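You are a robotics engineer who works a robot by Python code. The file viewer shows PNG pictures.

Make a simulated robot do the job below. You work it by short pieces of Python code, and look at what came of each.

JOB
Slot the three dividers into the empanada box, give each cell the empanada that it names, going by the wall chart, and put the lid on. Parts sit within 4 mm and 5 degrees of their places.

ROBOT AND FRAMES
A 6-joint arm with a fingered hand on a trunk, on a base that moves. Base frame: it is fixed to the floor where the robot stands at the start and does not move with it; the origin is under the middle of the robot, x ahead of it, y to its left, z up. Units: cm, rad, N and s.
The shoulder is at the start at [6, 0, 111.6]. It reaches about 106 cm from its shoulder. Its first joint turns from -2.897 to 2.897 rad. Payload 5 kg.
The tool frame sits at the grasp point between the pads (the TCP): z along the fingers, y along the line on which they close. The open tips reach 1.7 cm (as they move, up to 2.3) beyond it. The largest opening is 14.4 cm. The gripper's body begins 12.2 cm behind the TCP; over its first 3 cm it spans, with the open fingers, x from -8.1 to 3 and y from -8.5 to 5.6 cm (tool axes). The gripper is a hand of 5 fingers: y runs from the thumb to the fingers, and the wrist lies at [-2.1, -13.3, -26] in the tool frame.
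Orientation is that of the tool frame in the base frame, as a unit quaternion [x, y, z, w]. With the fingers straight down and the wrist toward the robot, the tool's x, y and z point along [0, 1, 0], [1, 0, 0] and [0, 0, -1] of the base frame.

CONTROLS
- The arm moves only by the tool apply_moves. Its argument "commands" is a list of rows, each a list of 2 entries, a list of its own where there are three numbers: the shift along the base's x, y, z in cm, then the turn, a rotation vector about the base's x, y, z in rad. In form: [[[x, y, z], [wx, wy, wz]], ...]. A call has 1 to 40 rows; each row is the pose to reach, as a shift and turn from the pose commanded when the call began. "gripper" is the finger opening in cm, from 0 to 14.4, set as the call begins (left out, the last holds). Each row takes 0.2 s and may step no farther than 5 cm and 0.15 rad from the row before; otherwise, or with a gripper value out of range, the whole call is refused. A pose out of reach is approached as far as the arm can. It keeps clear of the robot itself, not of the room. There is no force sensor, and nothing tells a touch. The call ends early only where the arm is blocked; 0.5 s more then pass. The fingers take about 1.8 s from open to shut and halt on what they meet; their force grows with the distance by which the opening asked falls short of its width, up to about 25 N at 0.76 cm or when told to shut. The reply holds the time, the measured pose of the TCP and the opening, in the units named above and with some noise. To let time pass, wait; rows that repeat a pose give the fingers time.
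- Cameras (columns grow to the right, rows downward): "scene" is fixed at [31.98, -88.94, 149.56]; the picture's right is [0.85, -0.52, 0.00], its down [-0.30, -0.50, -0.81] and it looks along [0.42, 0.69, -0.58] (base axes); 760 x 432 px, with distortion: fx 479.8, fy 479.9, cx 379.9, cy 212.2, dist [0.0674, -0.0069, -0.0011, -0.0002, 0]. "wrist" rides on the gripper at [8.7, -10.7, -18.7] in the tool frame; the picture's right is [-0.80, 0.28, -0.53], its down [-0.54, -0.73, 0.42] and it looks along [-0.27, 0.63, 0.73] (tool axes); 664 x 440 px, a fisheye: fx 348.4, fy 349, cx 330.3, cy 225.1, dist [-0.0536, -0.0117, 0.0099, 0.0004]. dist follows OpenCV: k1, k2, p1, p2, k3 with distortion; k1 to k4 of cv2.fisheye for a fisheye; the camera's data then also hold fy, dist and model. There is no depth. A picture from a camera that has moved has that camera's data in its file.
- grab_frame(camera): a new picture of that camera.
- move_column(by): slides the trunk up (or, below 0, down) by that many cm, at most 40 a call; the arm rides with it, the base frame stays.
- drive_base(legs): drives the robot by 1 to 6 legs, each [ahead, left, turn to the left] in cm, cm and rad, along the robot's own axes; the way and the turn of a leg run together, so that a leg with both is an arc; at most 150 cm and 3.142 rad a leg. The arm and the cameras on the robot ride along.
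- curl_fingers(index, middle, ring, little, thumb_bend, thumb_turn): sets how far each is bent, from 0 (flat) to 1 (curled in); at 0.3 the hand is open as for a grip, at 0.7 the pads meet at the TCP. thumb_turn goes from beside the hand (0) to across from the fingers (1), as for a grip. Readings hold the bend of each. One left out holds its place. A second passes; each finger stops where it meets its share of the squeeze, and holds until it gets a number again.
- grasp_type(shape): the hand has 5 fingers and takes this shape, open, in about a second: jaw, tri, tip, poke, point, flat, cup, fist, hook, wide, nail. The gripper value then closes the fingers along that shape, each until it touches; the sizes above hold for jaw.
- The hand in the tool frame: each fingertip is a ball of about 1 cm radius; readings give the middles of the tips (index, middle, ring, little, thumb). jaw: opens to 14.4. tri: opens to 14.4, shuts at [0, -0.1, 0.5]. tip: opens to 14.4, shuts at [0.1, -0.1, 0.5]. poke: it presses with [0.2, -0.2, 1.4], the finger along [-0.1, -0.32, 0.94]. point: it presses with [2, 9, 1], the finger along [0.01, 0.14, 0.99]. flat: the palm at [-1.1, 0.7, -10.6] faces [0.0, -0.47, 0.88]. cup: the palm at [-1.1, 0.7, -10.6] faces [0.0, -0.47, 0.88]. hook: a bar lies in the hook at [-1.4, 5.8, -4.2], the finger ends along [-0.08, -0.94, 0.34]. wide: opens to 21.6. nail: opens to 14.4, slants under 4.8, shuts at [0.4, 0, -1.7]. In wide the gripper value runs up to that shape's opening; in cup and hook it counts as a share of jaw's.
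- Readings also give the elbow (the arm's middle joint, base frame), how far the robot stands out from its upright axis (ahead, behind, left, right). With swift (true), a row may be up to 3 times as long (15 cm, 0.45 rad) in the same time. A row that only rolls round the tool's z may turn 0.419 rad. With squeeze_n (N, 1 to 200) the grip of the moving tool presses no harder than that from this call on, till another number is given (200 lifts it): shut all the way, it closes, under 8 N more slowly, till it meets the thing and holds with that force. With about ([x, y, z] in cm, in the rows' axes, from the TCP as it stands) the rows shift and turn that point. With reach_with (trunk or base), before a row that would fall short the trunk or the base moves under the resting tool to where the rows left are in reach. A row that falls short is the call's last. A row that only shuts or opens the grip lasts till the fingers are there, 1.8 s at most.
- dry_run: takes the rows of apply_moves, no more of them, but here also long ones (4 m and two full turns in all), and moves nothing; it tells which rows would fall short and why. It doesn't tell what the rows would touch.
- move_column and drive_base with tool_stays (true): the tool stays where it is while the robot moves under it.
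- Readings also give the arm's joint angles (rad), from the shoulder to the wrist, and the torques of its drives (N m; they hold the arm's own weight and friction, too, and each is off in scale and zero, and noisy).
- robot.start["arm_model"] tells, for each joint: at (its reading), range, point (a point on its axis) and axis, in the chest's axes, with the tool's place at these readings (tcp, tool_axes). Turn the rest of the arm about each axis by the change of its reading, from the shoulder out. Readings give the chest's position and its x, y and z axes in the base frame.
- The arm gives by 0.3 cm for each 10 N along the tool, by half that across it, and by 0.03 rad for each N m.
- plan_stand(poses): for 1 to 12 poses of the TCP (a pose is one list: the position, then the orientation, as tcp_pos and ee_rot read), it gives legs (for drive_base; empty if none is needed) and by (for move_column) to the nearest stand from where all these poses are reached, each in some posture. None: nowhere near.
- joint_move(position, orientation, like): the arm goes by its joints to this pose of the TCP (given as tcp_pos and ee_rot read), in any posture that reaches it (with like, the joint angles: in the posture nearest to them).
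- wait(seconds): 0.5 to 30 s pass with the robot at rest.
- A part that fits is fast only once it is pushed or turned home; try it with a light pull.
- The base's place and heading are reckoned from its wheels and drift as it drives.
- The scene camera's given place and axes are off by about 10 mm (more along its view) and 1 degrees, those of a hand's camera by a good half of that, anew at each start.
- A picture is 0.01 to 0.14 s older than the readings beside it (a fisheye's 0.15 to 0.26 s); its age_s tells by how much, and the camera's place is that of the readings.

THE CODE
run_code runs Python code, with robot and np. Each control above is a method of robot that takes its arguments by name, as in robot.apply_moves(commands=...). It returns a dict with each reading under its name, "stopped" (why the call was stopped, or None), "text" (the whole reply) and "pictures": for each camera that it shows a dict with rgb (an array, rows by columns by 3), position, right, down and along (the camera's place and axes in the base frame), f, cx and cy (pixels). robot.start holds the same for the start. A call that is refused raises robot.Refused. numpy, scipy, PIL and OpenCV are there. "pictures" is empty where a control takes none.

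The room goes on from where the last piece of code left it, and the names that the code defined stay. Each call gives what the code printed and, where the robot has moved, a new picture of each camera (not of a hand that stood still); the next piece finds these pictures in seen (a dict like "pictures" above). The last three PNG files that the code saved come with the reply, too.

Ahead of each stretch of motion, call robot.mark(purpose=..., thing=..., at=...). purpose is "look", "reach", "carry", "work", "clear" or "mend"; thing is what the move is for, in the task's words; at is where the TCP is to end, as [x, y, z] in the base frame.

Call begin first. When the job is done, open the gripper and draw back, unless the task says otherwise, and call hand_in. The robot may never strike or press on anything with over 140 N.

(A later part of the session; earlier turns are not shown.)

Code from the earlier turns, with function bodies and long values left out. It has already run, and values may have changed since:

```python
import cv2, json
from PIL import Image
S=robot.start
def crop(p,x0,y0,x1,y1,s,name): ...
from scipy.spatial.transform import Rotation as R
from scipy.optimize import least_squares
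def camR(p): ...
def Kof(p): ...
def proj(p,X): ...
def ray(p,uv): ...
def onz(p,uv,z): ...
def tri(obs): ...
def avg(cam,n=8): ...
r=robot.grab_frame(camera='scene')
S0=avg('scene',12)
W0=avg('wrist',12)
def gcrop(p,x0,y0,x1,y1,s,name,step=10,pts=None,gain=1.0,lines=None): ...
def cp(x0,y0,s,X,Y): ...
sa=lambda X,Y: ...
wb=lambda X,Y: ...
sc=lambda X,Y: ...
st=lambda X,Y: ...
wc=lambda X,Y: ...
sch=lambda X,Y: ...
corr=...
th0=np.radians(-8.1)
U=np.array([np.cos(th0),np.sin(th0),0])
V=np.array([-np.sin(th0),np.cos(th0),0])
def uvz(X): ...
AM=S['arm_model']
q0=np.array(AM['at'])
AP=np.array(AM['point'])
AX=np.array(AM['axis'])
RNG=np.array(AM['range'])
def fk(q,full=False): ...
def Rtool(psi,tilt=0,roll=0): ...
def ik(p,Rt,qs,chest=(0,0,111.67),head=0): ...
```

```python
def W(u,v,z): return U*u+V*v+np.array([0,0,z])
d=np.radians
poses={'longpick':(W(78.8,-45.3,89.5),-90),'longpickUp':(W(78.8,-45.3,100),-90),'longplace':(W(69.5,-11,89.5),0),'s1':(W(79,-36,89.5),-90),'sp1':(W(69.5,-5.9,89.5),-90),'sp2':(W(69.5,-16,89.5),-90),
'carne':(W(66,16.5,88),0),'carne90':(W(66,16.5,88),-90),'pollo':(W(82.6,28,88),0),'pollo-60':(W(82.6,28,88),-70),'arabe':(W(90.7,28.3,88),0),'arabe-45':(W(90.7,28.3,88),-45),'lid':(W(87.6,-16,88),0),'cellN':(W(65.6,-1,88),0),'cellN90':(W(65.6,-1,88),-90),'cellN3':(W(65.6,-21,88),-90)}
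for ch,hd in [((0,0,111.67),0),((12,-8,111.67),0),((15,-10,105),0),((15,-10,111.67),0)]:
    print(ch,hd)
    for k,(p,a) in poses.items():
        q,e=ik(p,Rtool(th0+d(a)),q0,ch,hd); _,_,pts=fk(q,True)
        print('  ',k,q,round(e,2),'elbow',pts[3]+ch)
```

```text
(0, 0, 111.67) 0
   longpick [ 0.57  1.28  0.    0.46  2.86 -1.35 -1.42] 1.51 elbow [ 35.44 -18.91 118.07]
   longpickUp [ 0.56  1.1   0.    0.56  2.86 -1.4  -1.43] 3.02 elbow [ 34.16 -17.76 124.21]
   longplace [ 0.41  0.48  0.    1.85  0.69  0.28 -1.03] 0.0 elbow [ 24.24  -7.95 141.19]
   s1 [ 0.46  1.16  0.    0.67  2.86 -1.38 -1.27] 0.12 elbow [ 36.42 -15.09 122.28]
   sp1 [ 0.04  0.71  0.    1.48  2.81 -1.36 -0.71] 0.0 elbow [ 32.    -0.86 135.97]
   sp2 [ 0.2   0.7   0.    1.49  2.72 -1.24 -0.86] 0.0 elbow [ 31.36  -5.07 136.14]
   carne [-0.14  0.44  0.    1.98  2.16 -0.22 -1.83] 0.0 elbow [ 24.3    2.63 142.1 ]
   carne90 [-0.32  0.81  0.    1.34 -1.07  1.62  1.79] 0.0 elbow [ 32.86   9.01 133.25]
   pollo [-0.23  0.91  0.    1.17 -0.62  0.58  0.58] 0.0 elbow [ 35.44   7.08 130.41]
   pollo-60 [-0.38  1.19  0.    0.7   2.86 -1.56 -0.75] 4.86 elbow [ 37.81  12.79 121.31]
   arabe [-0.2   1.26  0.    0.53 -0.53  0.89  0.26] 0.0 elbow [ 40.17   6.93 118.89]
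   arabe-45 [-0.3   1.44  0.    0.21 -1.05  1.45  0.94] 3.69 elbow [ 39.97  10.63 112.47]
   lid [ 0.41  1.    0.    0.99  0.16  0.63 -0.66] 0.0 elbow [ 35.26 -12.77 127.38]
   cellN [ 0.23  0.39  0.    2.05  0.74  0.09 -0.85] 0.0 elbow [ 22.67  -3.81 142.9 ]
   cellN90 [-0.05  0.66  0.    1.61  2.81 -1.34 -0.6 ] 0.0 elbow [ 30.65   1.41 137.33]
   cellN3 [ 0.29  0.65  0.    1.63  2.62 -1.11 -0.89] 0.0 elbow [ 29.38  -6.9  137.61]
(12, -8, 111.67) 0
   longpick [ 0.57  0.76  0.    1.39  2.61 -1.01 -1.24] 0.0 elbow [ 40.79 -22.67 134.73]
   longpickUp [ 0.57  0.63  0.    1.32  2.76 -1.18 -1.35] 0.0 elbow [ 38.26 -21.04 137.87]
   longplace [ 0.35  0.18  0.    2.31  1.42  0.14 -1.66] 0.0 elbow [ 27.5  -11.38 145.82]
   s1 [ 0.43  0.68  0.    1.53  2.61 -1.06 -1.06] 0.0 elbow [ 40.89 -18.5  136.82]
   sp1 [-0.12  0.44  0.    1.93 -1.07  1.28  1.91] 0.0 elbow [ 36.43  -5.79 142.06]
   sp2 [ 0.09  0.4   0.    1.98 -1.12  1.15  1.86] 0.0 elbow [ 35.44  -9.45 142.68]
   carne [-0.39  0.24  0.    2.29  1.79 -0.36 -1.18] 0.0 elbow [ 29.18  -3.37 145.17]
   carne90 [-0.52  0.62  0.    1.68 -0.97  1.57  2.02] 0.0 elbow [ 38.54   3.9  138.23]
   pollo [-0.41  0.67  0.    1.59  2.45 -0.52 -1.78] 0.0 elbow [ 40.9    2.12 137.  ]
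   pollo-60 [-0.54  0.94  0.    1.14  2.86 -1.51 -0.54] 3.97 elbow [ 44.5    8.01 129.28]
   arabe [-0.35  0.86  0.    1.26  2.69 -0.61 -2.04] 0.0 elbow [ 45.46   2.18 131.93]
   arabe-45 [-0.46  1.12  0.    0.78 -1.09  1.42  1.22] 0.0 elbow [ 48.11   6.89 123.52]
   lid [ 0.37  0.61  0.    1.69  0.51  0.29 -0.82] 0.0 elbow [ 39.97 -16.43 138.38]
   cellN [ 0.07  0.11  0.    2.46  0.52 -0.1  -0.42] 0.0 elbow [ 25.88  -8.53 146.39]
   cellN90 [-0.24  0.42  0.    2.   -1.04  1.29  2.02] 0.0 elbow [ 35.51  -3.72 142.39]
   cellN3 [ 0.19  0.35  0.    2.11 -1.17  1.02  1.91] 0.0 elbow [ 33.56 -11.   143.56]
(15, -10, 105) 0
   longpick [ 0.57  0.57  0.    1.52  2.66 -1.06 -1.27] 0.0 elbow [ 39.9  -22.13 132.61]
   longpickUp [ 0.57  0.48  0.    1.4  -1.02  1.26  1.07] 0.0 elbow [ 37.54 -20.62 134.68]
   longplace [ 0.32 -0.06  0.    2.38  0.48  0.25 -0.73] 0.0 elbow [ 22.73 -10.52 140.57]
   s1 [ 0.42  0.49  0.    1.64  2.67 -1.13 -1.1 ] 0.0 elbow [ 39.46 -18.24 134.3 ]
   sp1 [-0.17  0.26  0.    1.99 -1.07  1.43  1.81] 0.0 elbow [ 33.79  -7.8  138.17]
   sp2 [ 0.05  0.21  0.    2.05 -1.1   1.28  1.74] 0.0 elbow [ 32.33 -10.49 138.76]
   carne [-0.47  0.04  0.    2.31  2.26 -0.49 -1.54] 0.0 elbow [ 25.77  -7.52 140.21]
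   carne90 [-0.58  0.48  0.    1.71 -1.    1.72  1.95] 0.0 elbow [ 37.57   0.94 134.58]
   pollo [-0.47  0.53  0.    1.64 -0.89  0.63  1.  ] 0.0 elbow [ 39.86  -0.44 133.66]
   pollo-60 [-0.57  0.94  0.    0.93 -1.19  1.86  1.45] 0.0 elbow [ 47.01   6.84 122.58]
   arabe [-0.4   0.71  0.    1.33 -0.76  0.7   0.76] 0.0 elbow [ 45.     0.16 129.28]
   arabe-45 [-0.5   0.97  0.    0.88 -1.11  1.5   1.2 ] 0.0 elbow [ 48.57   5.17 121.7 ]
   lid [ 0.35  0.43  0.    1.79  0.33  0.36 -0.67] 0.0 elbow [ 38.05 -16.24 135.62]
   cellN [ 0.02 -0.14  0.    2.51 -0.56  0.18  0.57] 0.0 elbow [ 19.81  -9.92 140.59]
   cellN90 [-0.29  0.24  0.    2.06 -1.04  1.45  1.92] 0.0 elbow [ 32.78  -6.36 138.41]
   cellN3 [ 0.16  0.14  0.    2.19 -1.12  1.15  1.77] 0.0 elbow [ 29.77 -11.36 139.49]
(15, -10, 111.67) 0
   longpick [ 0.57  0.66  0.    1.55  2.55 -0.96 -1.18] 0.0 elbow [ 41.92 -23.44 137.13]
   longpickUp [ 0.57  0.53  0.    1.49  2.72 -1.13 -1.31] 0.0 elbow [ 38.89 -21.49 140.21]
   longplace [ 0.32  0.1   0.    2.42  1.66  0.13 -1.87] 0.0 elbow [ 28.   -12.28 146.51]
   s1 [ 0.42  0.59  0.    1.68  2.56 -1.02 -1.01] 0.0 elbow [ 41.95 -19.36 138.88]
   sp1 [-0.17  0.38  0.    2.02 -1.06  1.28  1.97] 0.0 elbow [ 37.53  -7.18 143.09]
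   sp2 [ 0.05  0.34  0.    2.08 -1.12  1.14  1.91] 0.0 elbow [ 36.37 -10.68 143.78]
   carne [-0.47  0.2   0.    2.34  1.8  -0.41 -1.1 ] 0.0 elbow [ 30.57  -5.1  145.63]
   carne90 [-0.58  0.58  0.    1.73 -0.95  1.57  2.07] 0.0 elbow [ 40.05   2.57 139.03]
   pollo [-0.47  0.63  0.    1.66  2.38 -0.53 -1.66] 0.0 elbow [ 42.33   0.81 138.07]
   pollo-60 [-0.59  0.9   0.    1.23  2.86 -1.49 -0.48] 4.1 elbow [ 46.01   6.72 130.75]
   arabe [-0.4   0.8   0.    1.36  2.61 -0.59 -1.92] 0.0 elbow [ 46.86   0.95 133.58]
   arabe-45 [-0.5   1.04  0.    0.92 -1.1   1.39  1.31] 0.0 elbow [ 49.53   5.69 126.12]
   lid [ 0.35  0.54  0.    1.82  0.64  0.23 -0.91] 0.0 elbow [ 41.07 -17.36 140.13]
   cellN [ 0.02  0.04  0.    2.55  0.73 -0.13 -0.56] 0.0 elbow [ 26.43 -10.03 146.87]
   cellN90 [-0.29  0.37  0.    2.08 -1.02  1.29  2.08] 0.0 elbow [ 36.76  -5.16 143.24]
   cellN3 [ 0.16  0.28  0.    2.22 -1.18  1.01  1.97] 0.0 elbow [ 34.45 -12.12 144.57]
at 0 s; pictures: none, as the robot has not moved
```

```python
qi=np.array([0.2,0.4,0,1.8,-0.3,0.9,0.3])
poses['longplaceUp']=(W(69.5,-11,98),0); poses['cellNUp']=(W(65.6,-1,98),0);poses['arabeUp']=(W(90.7,28.3,98),-45);poses['polloUp']=(W(82.6,28.3,98),-70)
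for ch,hd in [((12,0,98),0),((14,-3,95),0),((14,0,100),0)]:
    print(ch,hd)
    for k,(p,a) in poses.items():
        q,e=ik(p,Rtool(th0+d(a)),qi,ch,hd); _,_,pts=fk(q,True)
        print('  ',k,q,round(e,2),'elbow',pts[3]+ch)
```

```text
(12, 0, 98) 0
   longpick [ 0.67  0.77  0.    1.03 -0.98  1.27  0.92] 0.0 elbow [ 39.42 -17.   120.77]
   longpickUp [ 0.67  0.77  0.    0.77 -1.02  1.53  0.67] 0.0 elbow [ 39.42 -17.   120.77]
   longplace [ 0.53  0.01  0.    2.1   0.38  0.55 -0.93] 0.0 elbow [ 21.71  -2.12 133.35]
   s1 [ 0.55  0.63  0.    1.25 -1.03  1.27  1.09] 0.0 elbow [ 38.49 -12.39 124.33]
   sp1 [ 0.04  0.23  0.    1.84 -1.11  1.47  1.53] 0.0 elbow [ 29.83  -0.46 131.58]
   sp2 [ 0.25  0.23  0.    1.84 -1.1   1.32  1.44] 0.0 elbow [ 29.52  -2.85 131.57]
   carne [-0.18 -0.09  0.    2.26 -0.63  0.47  0.62] 0.0 elbow [ 18.53   0.16 133.61]
   carne90 [-0.39  0.34  0.    1.72 -1.09  1.76  1.73] 0.0 elbow [ 32.35   6.01 130.04]
   pollo [-0.28  0.42  0.    1.61 -0.65  0.65  0.6 ] 0.0 elbow [ 35.26   5.09 128.73]
   pollo-60 [-0.43  0.81  0.    0.99 -1.21  1.83  1.31] 0.0 elbow [ 43.73  11.77 119.63]
   arabe [-0.24  0.63  0.    1.28 -0.57  0.75  0.41] 0.0 elbow [ 41.45   5.69 124.19]
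   arabe-45 [-0.36  0.87  0.    0.9  -1.08  1.48  1.03] 0.0 elbow [ 45.62  10.33 117.97]
   lid [ 0.49  0.52  0.    1.46  0.22  0.67 -0.79] 0.0 elbow [ 36.46  -9.86 126.79]
   cellN [ 0.31 -0.15  0.    2.31  0.18  0.41 -0.51] 0.0 elbow [ 16.72   0.46 133.59]
   cellN90 [-0.07  0.17  0.    1.96 -1.1   1.49  1.64] 0.0 elbow [ 27.71   0.73 132.26]
   cellN3 [ 0.36  0.17  0.    1.95 -1.09  1.19  1.44] 0.0 elbow [ 27.19  -3.43 132.23]
   longplaceUp [ 0.53 -0.07  0.    1.97  0.18  0.78 -0.82] 0.0 elbow [ 19.18  -0.64 133.59]
   cellNUp [ 0.31 -0.26  0.    2.15 -0.01  0.72 -0.46] 0.0 elbow [ 13.     1.64 133.23]
   arabeUp [-0.36  0.88  0.    0.62 -1.16  1.75  0.76] 0.0 elbow [ 45.94  10.44 117.46]
   polloUp [-0.43  0.81  0.    0.75 -1.36  2.12  1.01] 0.0 elbow [ 43.7   11.87 119.61]
(14, -3, 95) 0
   longpick [ 0.66  0.63  0.    1.18 -0.99  1.27  0.94] 0.0 elbow [ 39.05 -17.59 121.29]
   longpickUp [ 0.66  0.63  0.    0.93 -1.02  1.53  0.69] 0.0 elbow [ 38.93 -17.5  121.42]
   longplace [ 0.49 -0.11  0.    2.15  0.27  0.61 -0.81] 0.0 elbow [ 19.9   -2.9  130.61]
   s1 [ 0.52  0.51  0.    1.36 -1.04  1.3   1.09] 0.0 elbow [ 37.92 -13.22 124.01]
   sp1 [-0.02  0.14  0.    1.87 -1.12  1.56  1.5 ] 0.0 elbow [ 28.97  -2.79 129.46]
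   sp2 [ 0.2   0.13  0.    1.88 -1.11  1.41  1.41] 0.0 elbow [ 28.33  -4.59 129.59]
   carne [-0.28 -0.17  0.    2.25 -0.67  0.6   0.65] 0.0 elbow [ 17.86  -3.54 130.55]
   carne90 [-0.46  0.3   0.    1.71 -1.12  1.87  1.7 ] 0.0 elbow [ 32.6    3.3  127.72]
   pollo [-0.35  0.37  0.    1.61 -0.68  0.74  0.62] 0.0 elbow [ 35.32   2.58 126.67]
   pollo-60 [-0.48  0.78  0.    0.98 -1.24  1.93  1.27] 0.0 elbow [ 44.45   9.76 117.54]
   arabe [-0.29  0.58  0.    1.3  -0.61  0.82  0.45] 0.0 elbow [ 41.64   3.51 122.53]
   arabe-45 [-0.41  0.82  0.    0.9  -1.11  1.56  1.01] 0.0 elbow [ 46.27   8.36 116.2 ]
   lid [ 0.46  0.41  0.    1.56  0.17  0.68 -0.73] 0.0 elbow [ 35.7  -10.79 125.99]
   cellN [ 0.24 -0.27  0.    2.34  0.01  0.5  -0.33] 0.0 elbow [ 14.43  -1.61 130.15]
   cellN90 [-0.14  0.09  0.    1.97 -1.11  1.6   1.61] 0.0 elbow [ 26.92  -1.97 129.92]
   cellN3 [ 0.31  0.06  0.    2.01 -1.09  1.27  1.41] 0.0 elbow [ 25.68  -4.79 130.11]
   longplaceUp [ 0.49 -0.18  0.    2.    0.09  0.84 -0.74] 0.0 elbow [ 17.83  -1.79 130.53]
   cellNUp [ 0.24 -0.36  0.    2.16 -0.12  0.81 -0.35] 0.0 elbow [ 11.59  -0.92 129.55]
   arabeUp [-0.41  0.87  0.    0.57 -1.22  1.86  0.71] 0.0 elbow [ 47.18   8.75 114.8 ]
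   polloUp [-0.48  0.81  0.    0.68 -1.46  2.27  0.92] 0.0 elbow [ 45.01  10.16 116.68]
(14, 0, 100) 0
   longpick [ 0.69  0.72  0.    1.15 -0.98  1.18  0.98] 0.0 elbow [ 40.31 -16.75 123.94]
   longpickUp [ 0.69  0.69  0.    0.95 -0.99  1.41  0.75] 0.0 elbow [ 39.65 -16.2  124.85]
   longplace [ 0.56 -0.01  0.    2.18  0.48  0.51 -1.03] 0.0 elbow [ 23.1   -1.87 135.43]
   s1 [ 0.56  0.59  0.    1.36 -1.03  1.19  1.15] 0.0 elbow [ 39.46 -12.21 127.18]
   sp1 [ 0.05  0.2   0.    1.93 -1.1   1.41  1.6 ] 0.0 elbow [ 30.9   -0.44 133.9 ]
   sp2 [ 0.26  0.2   0.    1.92 -1.1   1.26  1.5 ] 0.0 elbow [ 30.64  -2.74 133.87]
   carne [-0.2  -0.12  0.    2.34 -0.7   0.42  0.73] 0.0 elbow [ 19.73   0.01 135.61]
   carne90 [-0.41  0.32  0.    1.81 -1.06  1.7   1.8 ] 0.0 elbow [ 33.57   5.92 132.4 ]
   pollo [-0.29  0.39  0.    1.71 -0.7   0.59  0.69] 0.0 elbow [ 36.38   5.02 131.23]
   pollo-60 [-0.44  0.76  0.    1.13 -1.17  1.75  1.41] 0.0 elbow [ 44.51  11.59 123.1 ]
   arabe [-0.24  0.59  0.    1.4  -0.6   0.68  0.5 ] 0.0 elbow [ 42.37   5.61 127.14]
   arabe-45 [-0.37  0.8   0.    1.05 -1.07  1.39  1.13] 0.0 elbow [ 46.29  10.14 121.79]
   lid [ 0.51  0.49  0.    1.56  0.29  0.61 -0.85] 0.0 elbow [ 37.58  -9.76 129.37]
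   cellN [ 0.32 -0.17  0.    2.39  0.28  0.36 -0.59] 0.0 elbow [ 18.     0.73 135.55]
   cellN90 [-0.07  0.14  0.    2.04 -1.09  1.43  1.71] 0.0 elbow [ 28.89   0.7  134.48]
   cellN3 [ 0.38  0.15  0.    2.03 -1.1   1.12  1.5 ] 0.0 elbow [ 28.48  -3.31 134.42]
   longplaceUp [ 0.56 -0.1   0.    2.06  0.23  0.73 -0.88] 0.0 elbow [ 20.16  -0.05 135.61]
   cellNUp [ 0.32 -0.3   0.    2.23  0.03  0.67 -0.49] 0.0 elbow [ 13.65   2.19 134.98]
   arabeUp [-0.37  0.77  0.    0.86 -1.12  1.62  0.9 ] 0.0 elbow [ 45.61   9.88 122.69]
   polloUp [-0.44  0.72  0.    0.95 -1.29  2.    1.15] 0.0 elbow [ 43.7   11.31 124.06]
at 0 s; pictures: none, as the robot has not moved
```

```python
print('shelf',uvz(tri([(S0,(283,246)),(W0,wb(85,582))])[0]))
S0['state']=S;W0['state']=S
LOG=[]
def snap(r,n=8):
    s=avg('scene',n);w=avg('wrist',n)
    st_={k:v for k,v in r.items() if k not in('pictures',)}
    s['state']=st_;w['state']=st_
    LOG.append((s,w));return s,w
def brief(r):
    print({k:r[k] for k in ('stopped','time_s','tcp_pos','ee_rot','gripper_width','joint angles','robot x, y, heading','chest position') if k in r}); print('tips',r.get('fingertips'),r.get('bend'))
robot.mark(purpose='reach',thing='long divider',at=W(78.8,-45.3,89.7).round(1).tolist())
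r=robot.drive_base(legs=[[14,-2,0]]);brief(r)
S1,W1=snap(r)
r=robot.move_column(by=-14);brief(r)
S2,W2=snap(r)
```

```text
shelf [[62.19 35.74 52.15]]
{'stopped': None, 'time_s': 1.6, 'tcp_pos': [47.79, -36.42, 117.95], 'ee_rot': [0.707, 0.707, -0.001, 0.0], 'gripper_width': 14.39, 'joint angles': [1.18, -0.154, 0.0, 1.894, 0.232, 1.422, -1.763], 'robot x, y, heading': [13.12, -2.12, -0.005], 'chest position': [13.41, -2.09, 111.57]}
tips [[0.9, 8.17, 0.51], [-1.59, 8.22, 0.59], [-3.91, 8.31, 0.02], [-6.14, 8.02, -2.6], [0.03, -8.35, 0.31]] [0.3, 0.3, 0.3, 0.3, 0.3, 0.97]
{'stopped': None, 'time_s': 3.9, 'tcp_pos': [47.93, -36.37, 104.06], 'ee_rot': [0.707, 0.707, -0.001, 0.0], 'gripper_width': 14.39, 'joint angles': [1.178, -0.155, 0.0, 1.892, 0.23, 1.424, -1.759], 'robot x, y, heading': [13.12, -2.12, -0.005], 'chest position': [13.5, -1.99, 97.62]}
tips [[0.9, 8.17, 0.51], [-1.59, 8.22, 0.59], [-3.91, 8.31, 0.02], [-6.14, 8.02, -2.6], [0.03, -8.35, 0.31]] [0.3, 0.3, 0.3, 0.3, 0.3, 0.97]
at 4 s; pictures: scene, wrist
```

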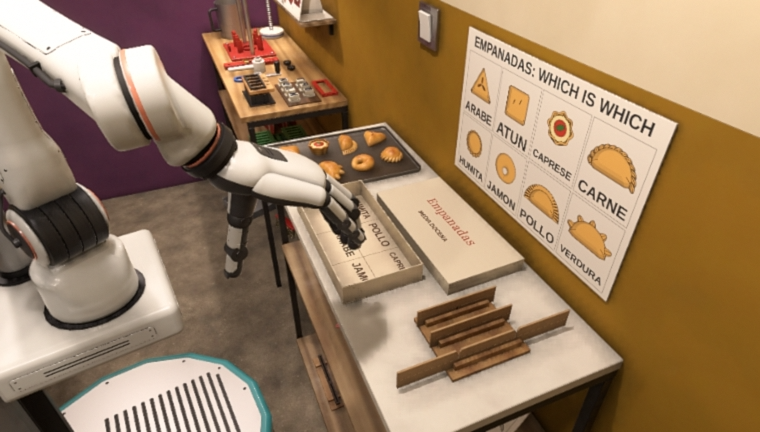

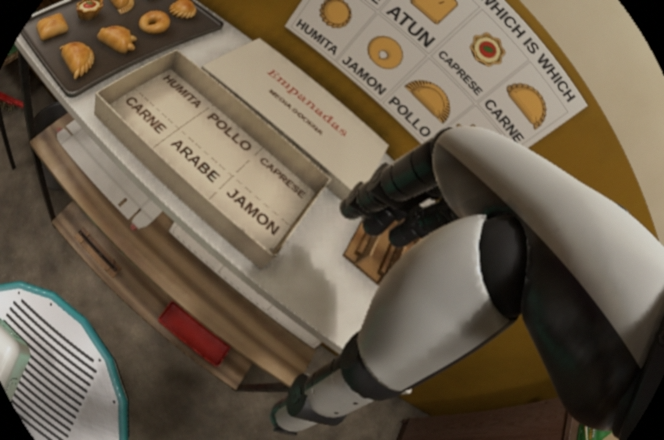

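```python
def toolR(st_): return R.from_quat(st_['ee_rot']).as_matrix()
def tipsW(st_): return np.array(st_['tcp_pos'])+np.array(st_['fingertips'])@toolR(st_).T
gcrop(W1,30,0,430,300,3.5,'a.png',gain=1.3)
gcrop(W2,30,0,430,300,3.5,'b.png',gain=1.3)
gcrop(S2,190,120,390,290,6,'c.png',pts=proj(S2,tipsW(S2['state'])),gain=1.3)
print(W1['position'],W2['position'])
```

```text
[ 37.16 -27.52 136.83] [ 37.41 -27.52 122.89]
at 4 s; pictures: a.png, b.png, c.png
```

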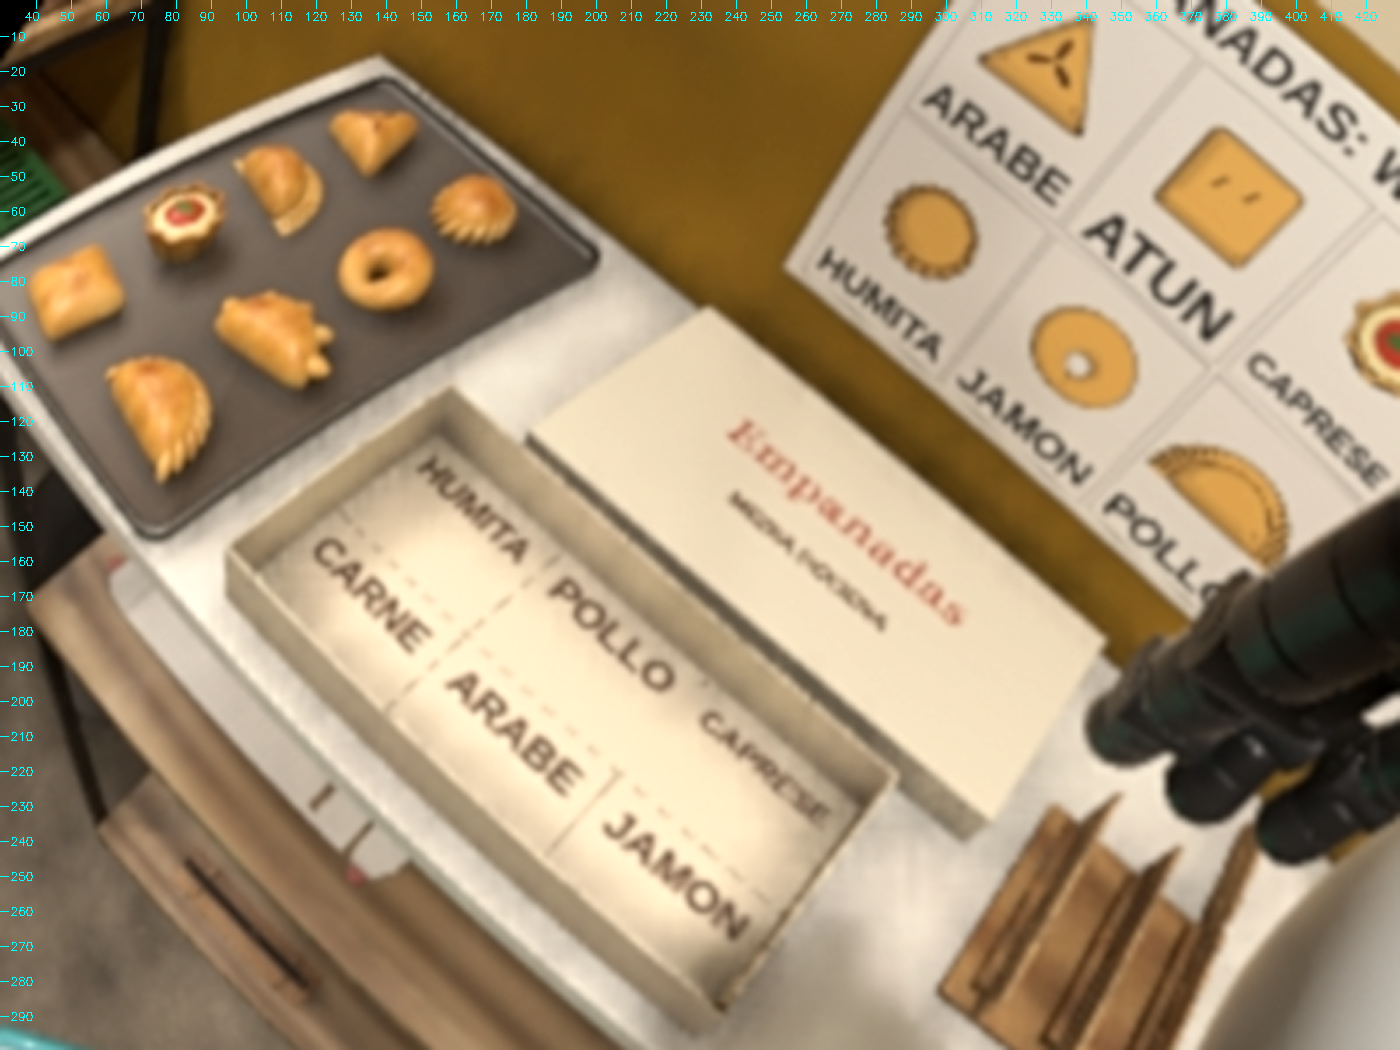

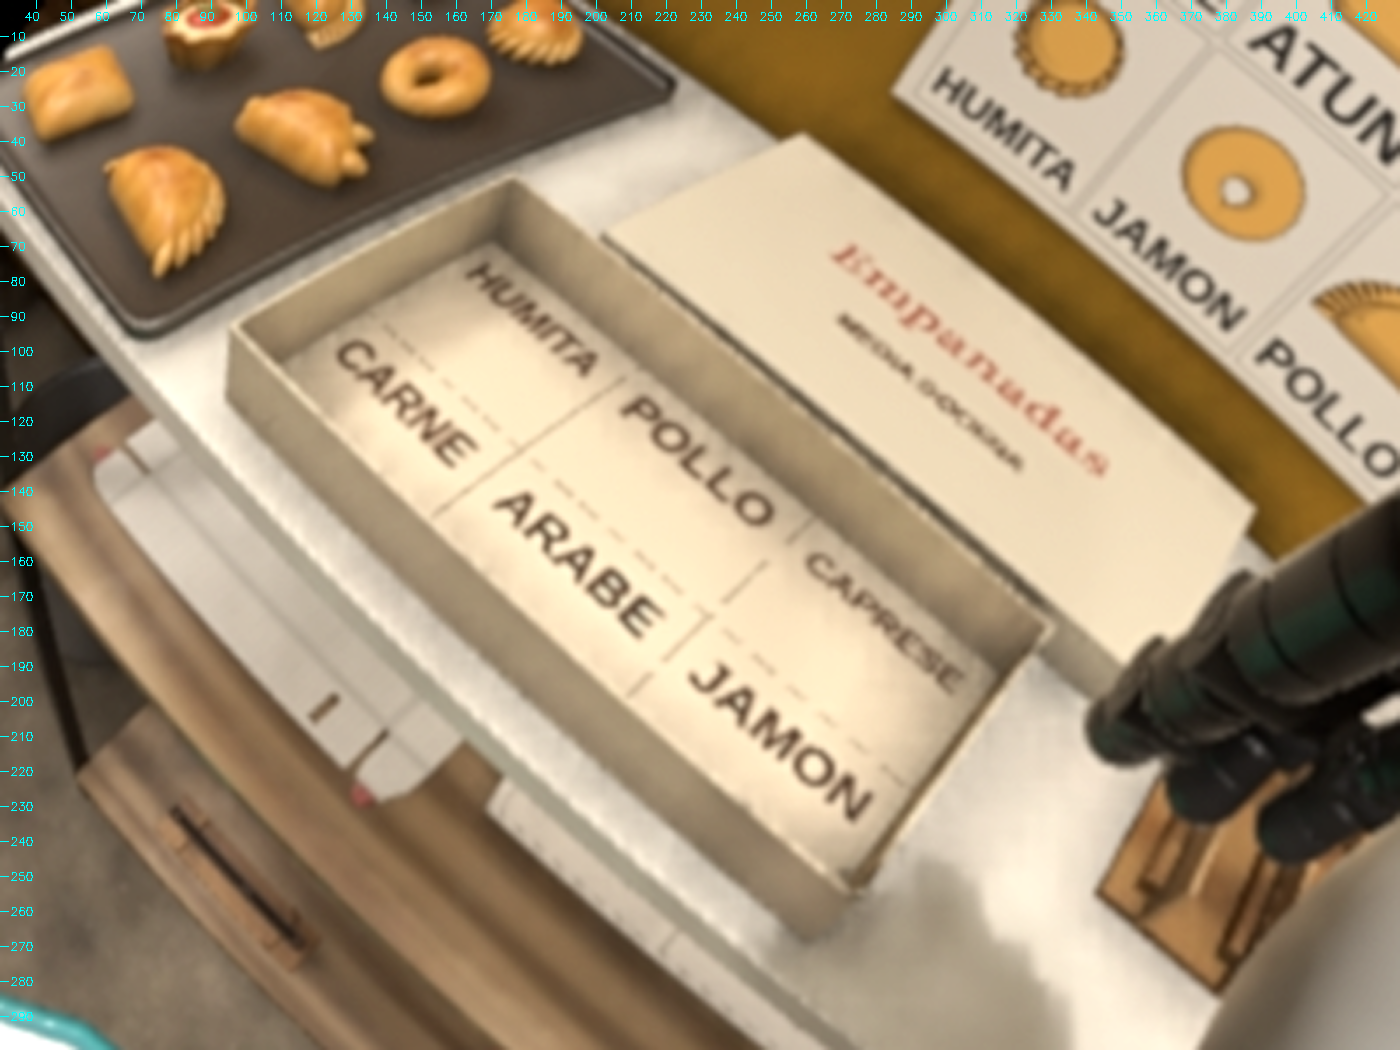

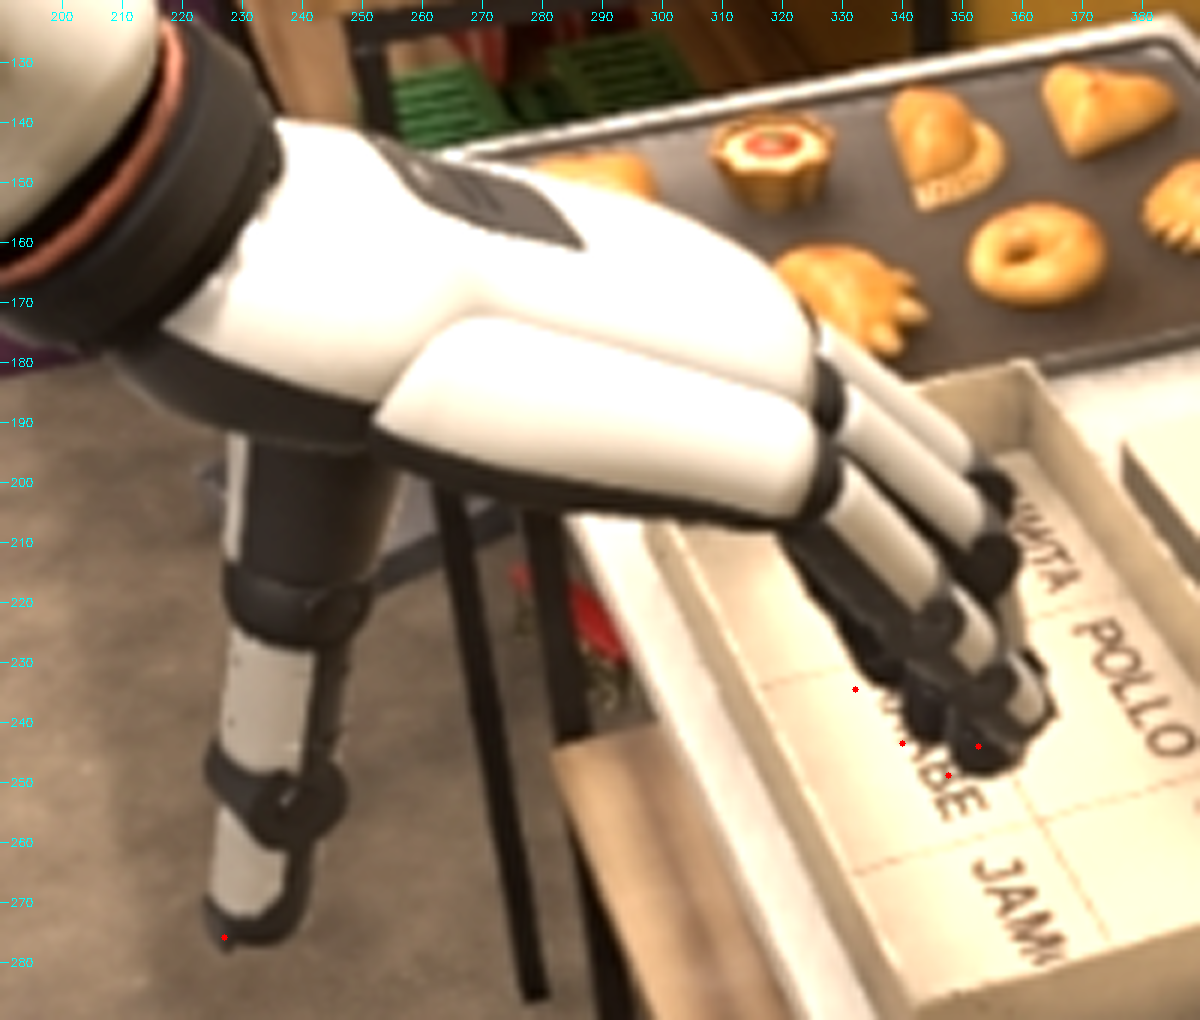

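```python
for p in (W0,W1,W2):
    st_=p['state'];Rt=toolR(st_)
    print(np.round(Rt.T@(p['position']-np.array(st_['tcp_pos'])),3),np.round(camR(p)@Rt,4).tolist())
r=robot.grab_frame(camera='wrist');print(r['pictures']['wrist']['position'],repr(r['pictures']['wrist']['right'].tolist()))
r=robot.grab_frame(camera='wrist');print(r['pictures']['wrist']['position'],repr(r['pictures']['wrist']['right'].tolist()))
def circ(p,X,rad):
    X=np.array(X);v=X-p['position'];v/=np.linalg.norm(v);a=np.cross(v,[0.3,0.5,0.8]);a/=np.linalg.norm(a);b=np.cross(v,a)
    t=np.linspace(0,2*np.pi,40);return proj(p,X+rad*(np.outer(np.cos(t),a)+np.outer(np.sin(t),b)))
T=tipsW(W1['state'])
gcrop(W1,320,170,440,270,8,'a.png',gain=2,pts=proj(W1,T),lines=[circ(W1,x,1) for x in T])
gcrop(W1,250,350,370,440,8,'b.png',gain=2,pts=proj(W1,T),lines=[circ(W1,x,1) for x in T])
T=tipsW(S1['state'])
gcrop(S1,200,60,420,240,5,'c.png',gain=1.4,pts=proj(S1,T),lines=[circ(S1,x,1) for x in T])
```

```text
[  8.8  -10.5  -18.65] [[-0.7968, 0.2829, -0.5339], [-0.5425, -0.7241, 0.4259], [-0.2661, 0.629, 0.7305]]
[  8.87 -10.66 -18.88] [[-0.7981, 0.2831, -0.532], [-0.5406, -0.7265, 0.4243], [-0.2663, 0.6262, 0.7328]]
[  8.82 -10.55 -18.83] [[-0.7975, 0.2838, -0.5326], [-0.5413, -0.7264, 0.4235], [-0.2667, 0.6259, 0.7329]]
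[ 37.41 -27.52 122.89] [0.2846, -0.7967, 0.5333]
[ 37.41 -27.52 122.89] [0.2846, -0.7967, 0.5333]
at 4 s; pictures: a.png, b.png, c.png
```

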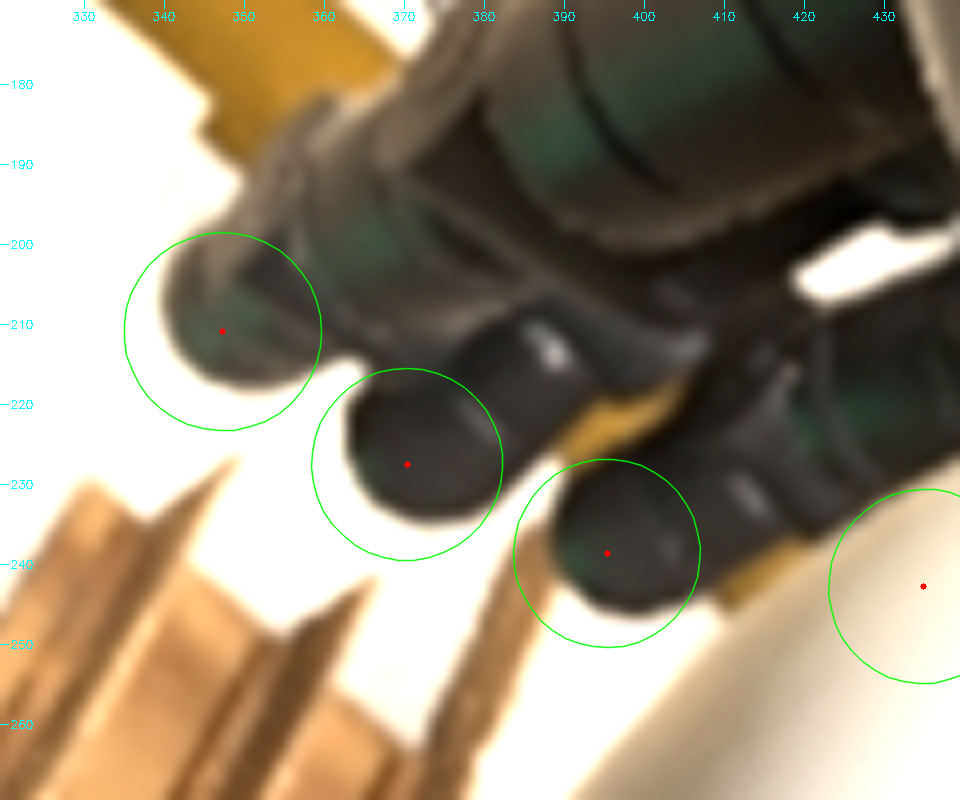

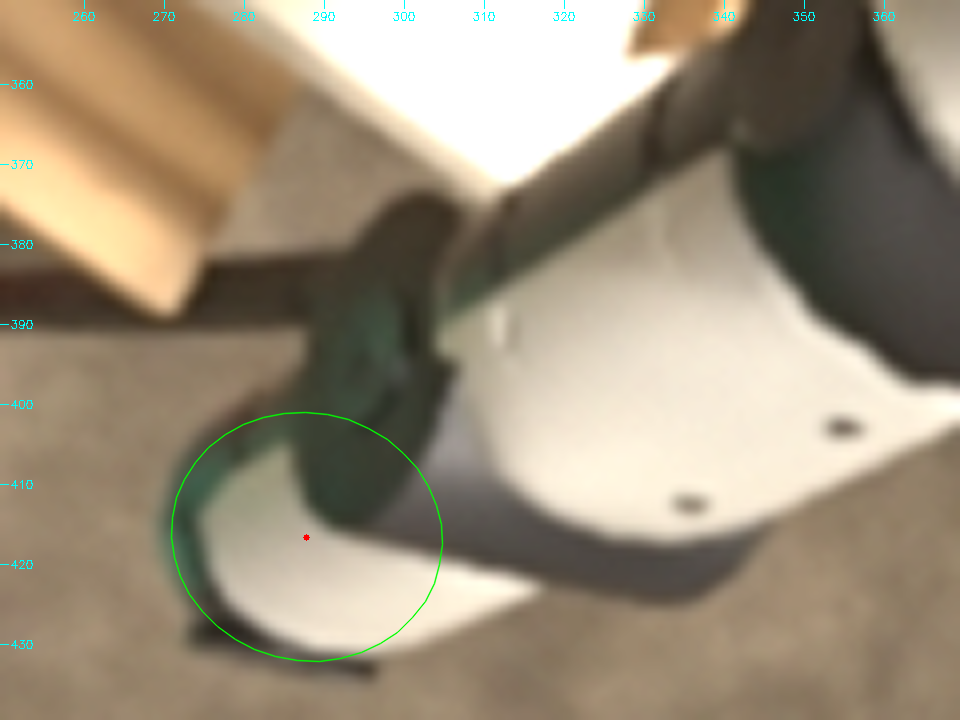

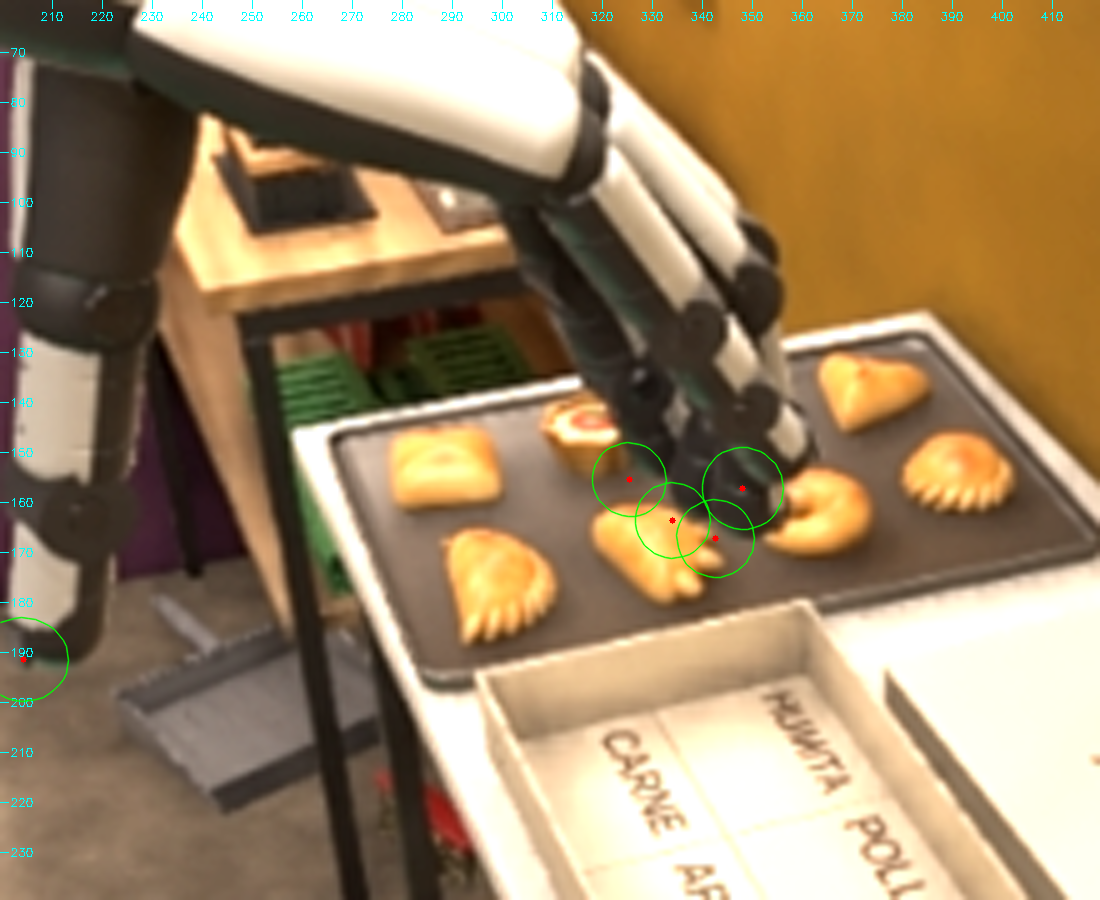

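```python
w12=lambda X,Y:cp(30,0,3.5,X,Y)
OBS=[] # (view name, point name, uv, sigma)
VIEWS={'S':S0,'W0':W0,'W1':W1,'W2':W2}
for k,(a,b) in corr.items():
    if k in('cap','jam','cross1','cross2'): s_=1.5
    else: s_=0.5
    OBS.append(('S',k,a,s_));OBS.append(('W0',k,b,s_))
for k,q in {'bNL':(228,550),'bFL':(453,386),'bFR':(897,773),'bNR':(727,1012),'lNL':(526,436),'lFL':(710,306),'lFR':(1107,640),'lNR':(988,822),'lNRb':(964,842),'tFL':(379,56),'rack':(938,993),'chartBL':(784,266),'bNLb':(226,595)}.items(): OBS.append(('W1',k,w12(*q),0.5))
for k,q in {'bNL':(231,327),'bFL':(514,177),'bFR':(1050,626),'bNR':(853,895),'lNL':(601,236),'lFL':(803,132),'lFR':(1256,509),'rack':(1096,892),'chartBL':(891,92),'bNLb':(226,403),'cross1':(522,446),'cross2':(708,613)}.items(): OBS.append(('W2',k,w12(*q),0.5))
OBS.append(('W0','bNLb',wb(400,512),0.6))
MOUNT_P=np.array([8.76,-10.64,-18.75]);MOUNT_R=R.from_matrix(np.mean([camR(p)@toolR(p['state']) for p in (W0,W1,W2)],0)).as_matrix()
def corrected(p,cal,dv=None):
    q=dict(p)
    if p['model']=='fisheye':
        Rc=camR(p); pos=p['position']+Rc.T@cal[6:9]; Rc=R.from_rotvec(cal[9:12]).as_matrix()@Rc
    else:
        Rc=camR(p); pos=p['position']+Rc.T@cal[0:3]; Rc=R.from_rotvec(cal[3:6]).as_matrix()@Rc
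    if dv is not None:
        pos=pos+dv[:3]; Rc=Rc@R.from_rotvec(dv[3:]).as_matrix().T
    q['position']=pos;q['right'],q['down'],q['along']=Rc;return q
TIPOBS=[] # (pic, tip index, uv, sigma)
for p in (W1,):
    for i,uv in enumerate([(350.5,207.8),(373.5,224.2),(399,236)]): TIPOBS.append(('W1',p['state'],i,np.array(uv),2.0))
    TIPOBS.append(('W1',p['state'],4,np.array((287.5,416.5)),2.5))
TIPOBS.append(('S',S2['state'],4,np.array((232,270.5)),1.5)); TIPOBS.append(('S',S2['state'],0,np.array((337,228)),1.5))
TIPOBS.append(('S',S1['state'],4,np.array((210.5,184)),1.5)); TIPOBS.append(('S',S1['state'],0,np.array((330,148)),1.5))
def BA(verbose=True):
    names=sorted({o[1] for o in OBS}); wv=[v for v in VIEWS if v!='S']
    X0=[]
    for n in names: X0.append(tri([(VIEWS[o[0]],o[2]) for o in OBS if o[1]==n])[0])
    def unpack(x):
        cal=x[:12];dv={v:x[12+6*i:18+6*i] for i,v in enumerate(wv)};dv['S']=None
        X=dict(zip(names,x[12+6*len(wv):].reshape(-1,3)));return cal,dv,X
    def f(x):
        cal,dv,X=unpack(x);C={v:corrected(VIEWS[v],cal,dv[v]) for v in VIEWS};r=[]
        for v in VIEWS:
            oo=[o for o in OBS if o[0]==v]
            if oo: r.append(((proj(C[v],[X[o[1]] for o in oo])-np.array([o[2] for o in oo]))/np.array([o[3] for o in oo])[:,None]).ravel())
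        for v,st_,i,uv,s_ in TIPOBS:
            if v=='S': r.append((proj(C[v],tipsW(st_)[i])[0]-uv)/s_)
            else:
                p=VIEWS[v];Rt=camR(p).T@MOUNT_R;T=p['position']+Rt@(np.array(st_['fingertips'][i])-MOUNT_P)
                r.append((proj(corrected(p,cal),T)[0]-uv)/s_)
        r.append(cal/np.array([.6,.6,1,.012,.012,.012,.35,.35,.5,.007,.007,.007]))
        for v in wv: r.append(dv[v]/(np.array([.5,.5,.08,.002,.002,.008]) if v=='W0' else np.array([.08,.08,.08,.002,.002,.002])))
        for grp in LEVEL:
            z=np.array([X[n][2] for n in grp if n in X]); 
            if len(z): r.append((z-z.mean())/0.03)
        return np.concatenate(r)
    x0=np.r_[np.zeros(12+6*len(wv)),np.ravel(X0)]
    s=least_squares(f,x0,loss='soft_l1',f_scale=2,x_scale='jac');cal,dv,X=unpack(s.x)
    C={v:corrected(VIEWS[v],cal,dv[v]) for v in VIEWS}
    if verbose:
        print('cost',s.cost,'cal',np.round(cal[:3],2),np.round(cal[3:6],4).tolist(),np.round(cal[6:9],2),np.round(cal[9:],4).tolist())
        for v in wv: print(v,dv[v][:3],np.round(dv[v][3:],4).tolist())
        for n in names: print(n,X[n],uvz(X[n])[0],[(o[0],np.round(proj(C[o[0]],X[n])[0]-o[2],1).tolist()) for o in OBS if o[1]==n and np.abs(proj(C[o[0]],X[n])[0]-o[2]).max()>0.8])
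    return cal,C,X
LEVEL=[['bNL','bFL','bFR','bNR'],['lNL','lFL','lFR','lNR'],['bNRb','lNRb','tNL','tFL','bNLb']]
cal,C,X=BA()
Sc=C['S']
```

```text
cost 26.968376493882253 cal [-0.53  0.31  0.29] [0.0093, 0.0036, -0.0028] [-0.02  0.11  0.37] [0.0029, 0.0074, 0.0031]
W0 [-0.21  0.09  0.03] [0.0007, 0.0005, 0.0019]
W1 [ 0.03  0.01 -0.01] [-0.0008, -0.001, -0.0]
W2 [-0.02 -0.02 -0.03] [0.0001, 0.0009, 0.0]
bFL [76.5  -6.2  89.62] [76.61  4.64 89.62] []
bFR [ 72.06 -36.68  89.62] [ 76.51 -26.16  89.62] [('W0', [0.8, 0.3])]
bNL [61.23 -3.89 89.63] [61.17  4.78 89.63] [('W0', [-0.3, -0.9])]
bNLb [61.26 -3.76 85.63] [61.18  4.91 85.63] [('W2', [0.0, -0.9])]
bNR [ 56.84 -34.54  89.62] [ 61.14 -26.19  89.62] [('W0', [0.8, 0.1]), ('W1', [-1.1, -0.3])]
bNRb [ 56.76 -34.53  85.63] [ 61.06 -26.19  85.63] []
cap [77.09 18.17 87.89] [73.76 28.85 87.89] []
chartBL [ 96.17 -15.45  92.44] [97.39 -1.75 92.44] []
chartTR [ 89.59 -61.36 122.92] [ 97.34 -48.12 122.92] []
cross1 [ 67.54 -15.1   85.81] [68.99 -5.44 85.81] []
cross2 [ 66.04 -25.35  85.65] [ 68.95 -15.8   85.65] [('W0', [0.5, -1.8])]
jam [82.13  4.48 87.72] [80.68 16.01 87.72] []
lFL [ 94.2  -12.81  88.34] [95.07  0.59 88.34] []
lFR [ 89.97 -44.58  88.34] [ 95.36 -31.45  88.34] []
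lNL [ 77.74 -10.94  88.33] [78.5   0.12 88.33] []
lNR [ 73.79 -42.37  88.32] [ 79.02 -31.55  88.32] []
lNRb [ 73.86 -42.42  85.63] [ 79.1  -31.59  85.63] []
longNb [ 55.32 -53.93  86.43] [ 62.37 -45.6   86.43] []
rack [ 65.2  -44.14  85.78] [ 70.77 -34.51  85.78] []
tFL [101.86  24.04  85.63] [97.46 38.15 85.63] []
tNL [64.14 29.42 85.63] [59.35 38.16 85.63] []
at 4 s; pictures: none, as the robot has not moved
```

```python
for z in (89.4,89.8):
  for n,pts in {'long':[(87,565),(947,250),(392,462),(686,348)],'s2':[(256,360),(660,222)],'s1':[(190,260),(578,131)]}.items():
    print(z,n,np.round(uvz(onz(Sc,[sc(*q) for q in pts],z)),2).tolist())
print('long bottom',uvz(onz(Sc,[sc(86,641),sc(925,326)],86.2)))
print('s1 far top',uvz(tri([(Sc,sc(578,131)),(C['W1'],w12(1120,790))])[0]),'s2 far top',uvz(tri([(Sc,sc(660,222)),(C['W1'],w12(1182,845))])[0]))
r=robot.grasp_type(shape='tri');brief(r)
S3,W3=snap(r)
gcrop(S3,190,120,390,290,6,'c.png',pts=proj(corrected(S3,cal),tipsW(r)),gain=1.3)
```

```text
89.4 long [[62.57, -45.16, 89.4], [93.39, -45.36, 89.4], [72.48, -45.55, 89.4], [83.16, -45.42, 89.4]]
89.4 s2 [[70.57, -40.56, 89.4], [85.6, -40.73, 89.4]]
89.4 s1 [[70.54, -36.06, 89.4], [85.55, -36.12, 89.4]]
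89.8 long [[62.45, -45.42, 89.8], [93.06, -45.61, 89.8], [72.28, -45.8, 89.8], [82.9, -45.68, 89.8]]
89.8 s2 [[70.39, -40.84, 89.8], [85.32, -41.01, 89.8]]
89.8 s1 [[70.36, -36.38, 89.8], [85.27, -36.44, 89.8]]
long bottom [[ 62.47 -45.44  86.2 ]
 [ 93.09 -45.69  86.2 ]]
s1 far top [[ 85.38 -36.34  89.69]] s2 far top [[ 85.34 -40.99  89.74]]
{'stopped': None, 'time_s': 4.8, 'tcp_pos': [47.84, -36.43, 104.04], 'ee_rot': [0.708, 0.707, -0.001, 0.0], 'gripper_width': 14.2, 'joint angles': [1.18, -0.155, 0.0, 1.894, 0.232, 1.422, -1.761], 'robot x, y, heading': [13.13, -2.12, -0.005], 'chest position': [13.5, -1.99, 97.62]}
tips [[1.22, 8.13, 0.57], [-1.32, 8.21, 0.56], [-3.6, -1.01, -7.55], [-5.19, -1.22, -8.06], [0.03, -8.35, 0.31]] [0.31, 0.3, 0.94, 0.93, 0.31, 0.97]
at 5 s; pictures: scene, wrist, c.png
```

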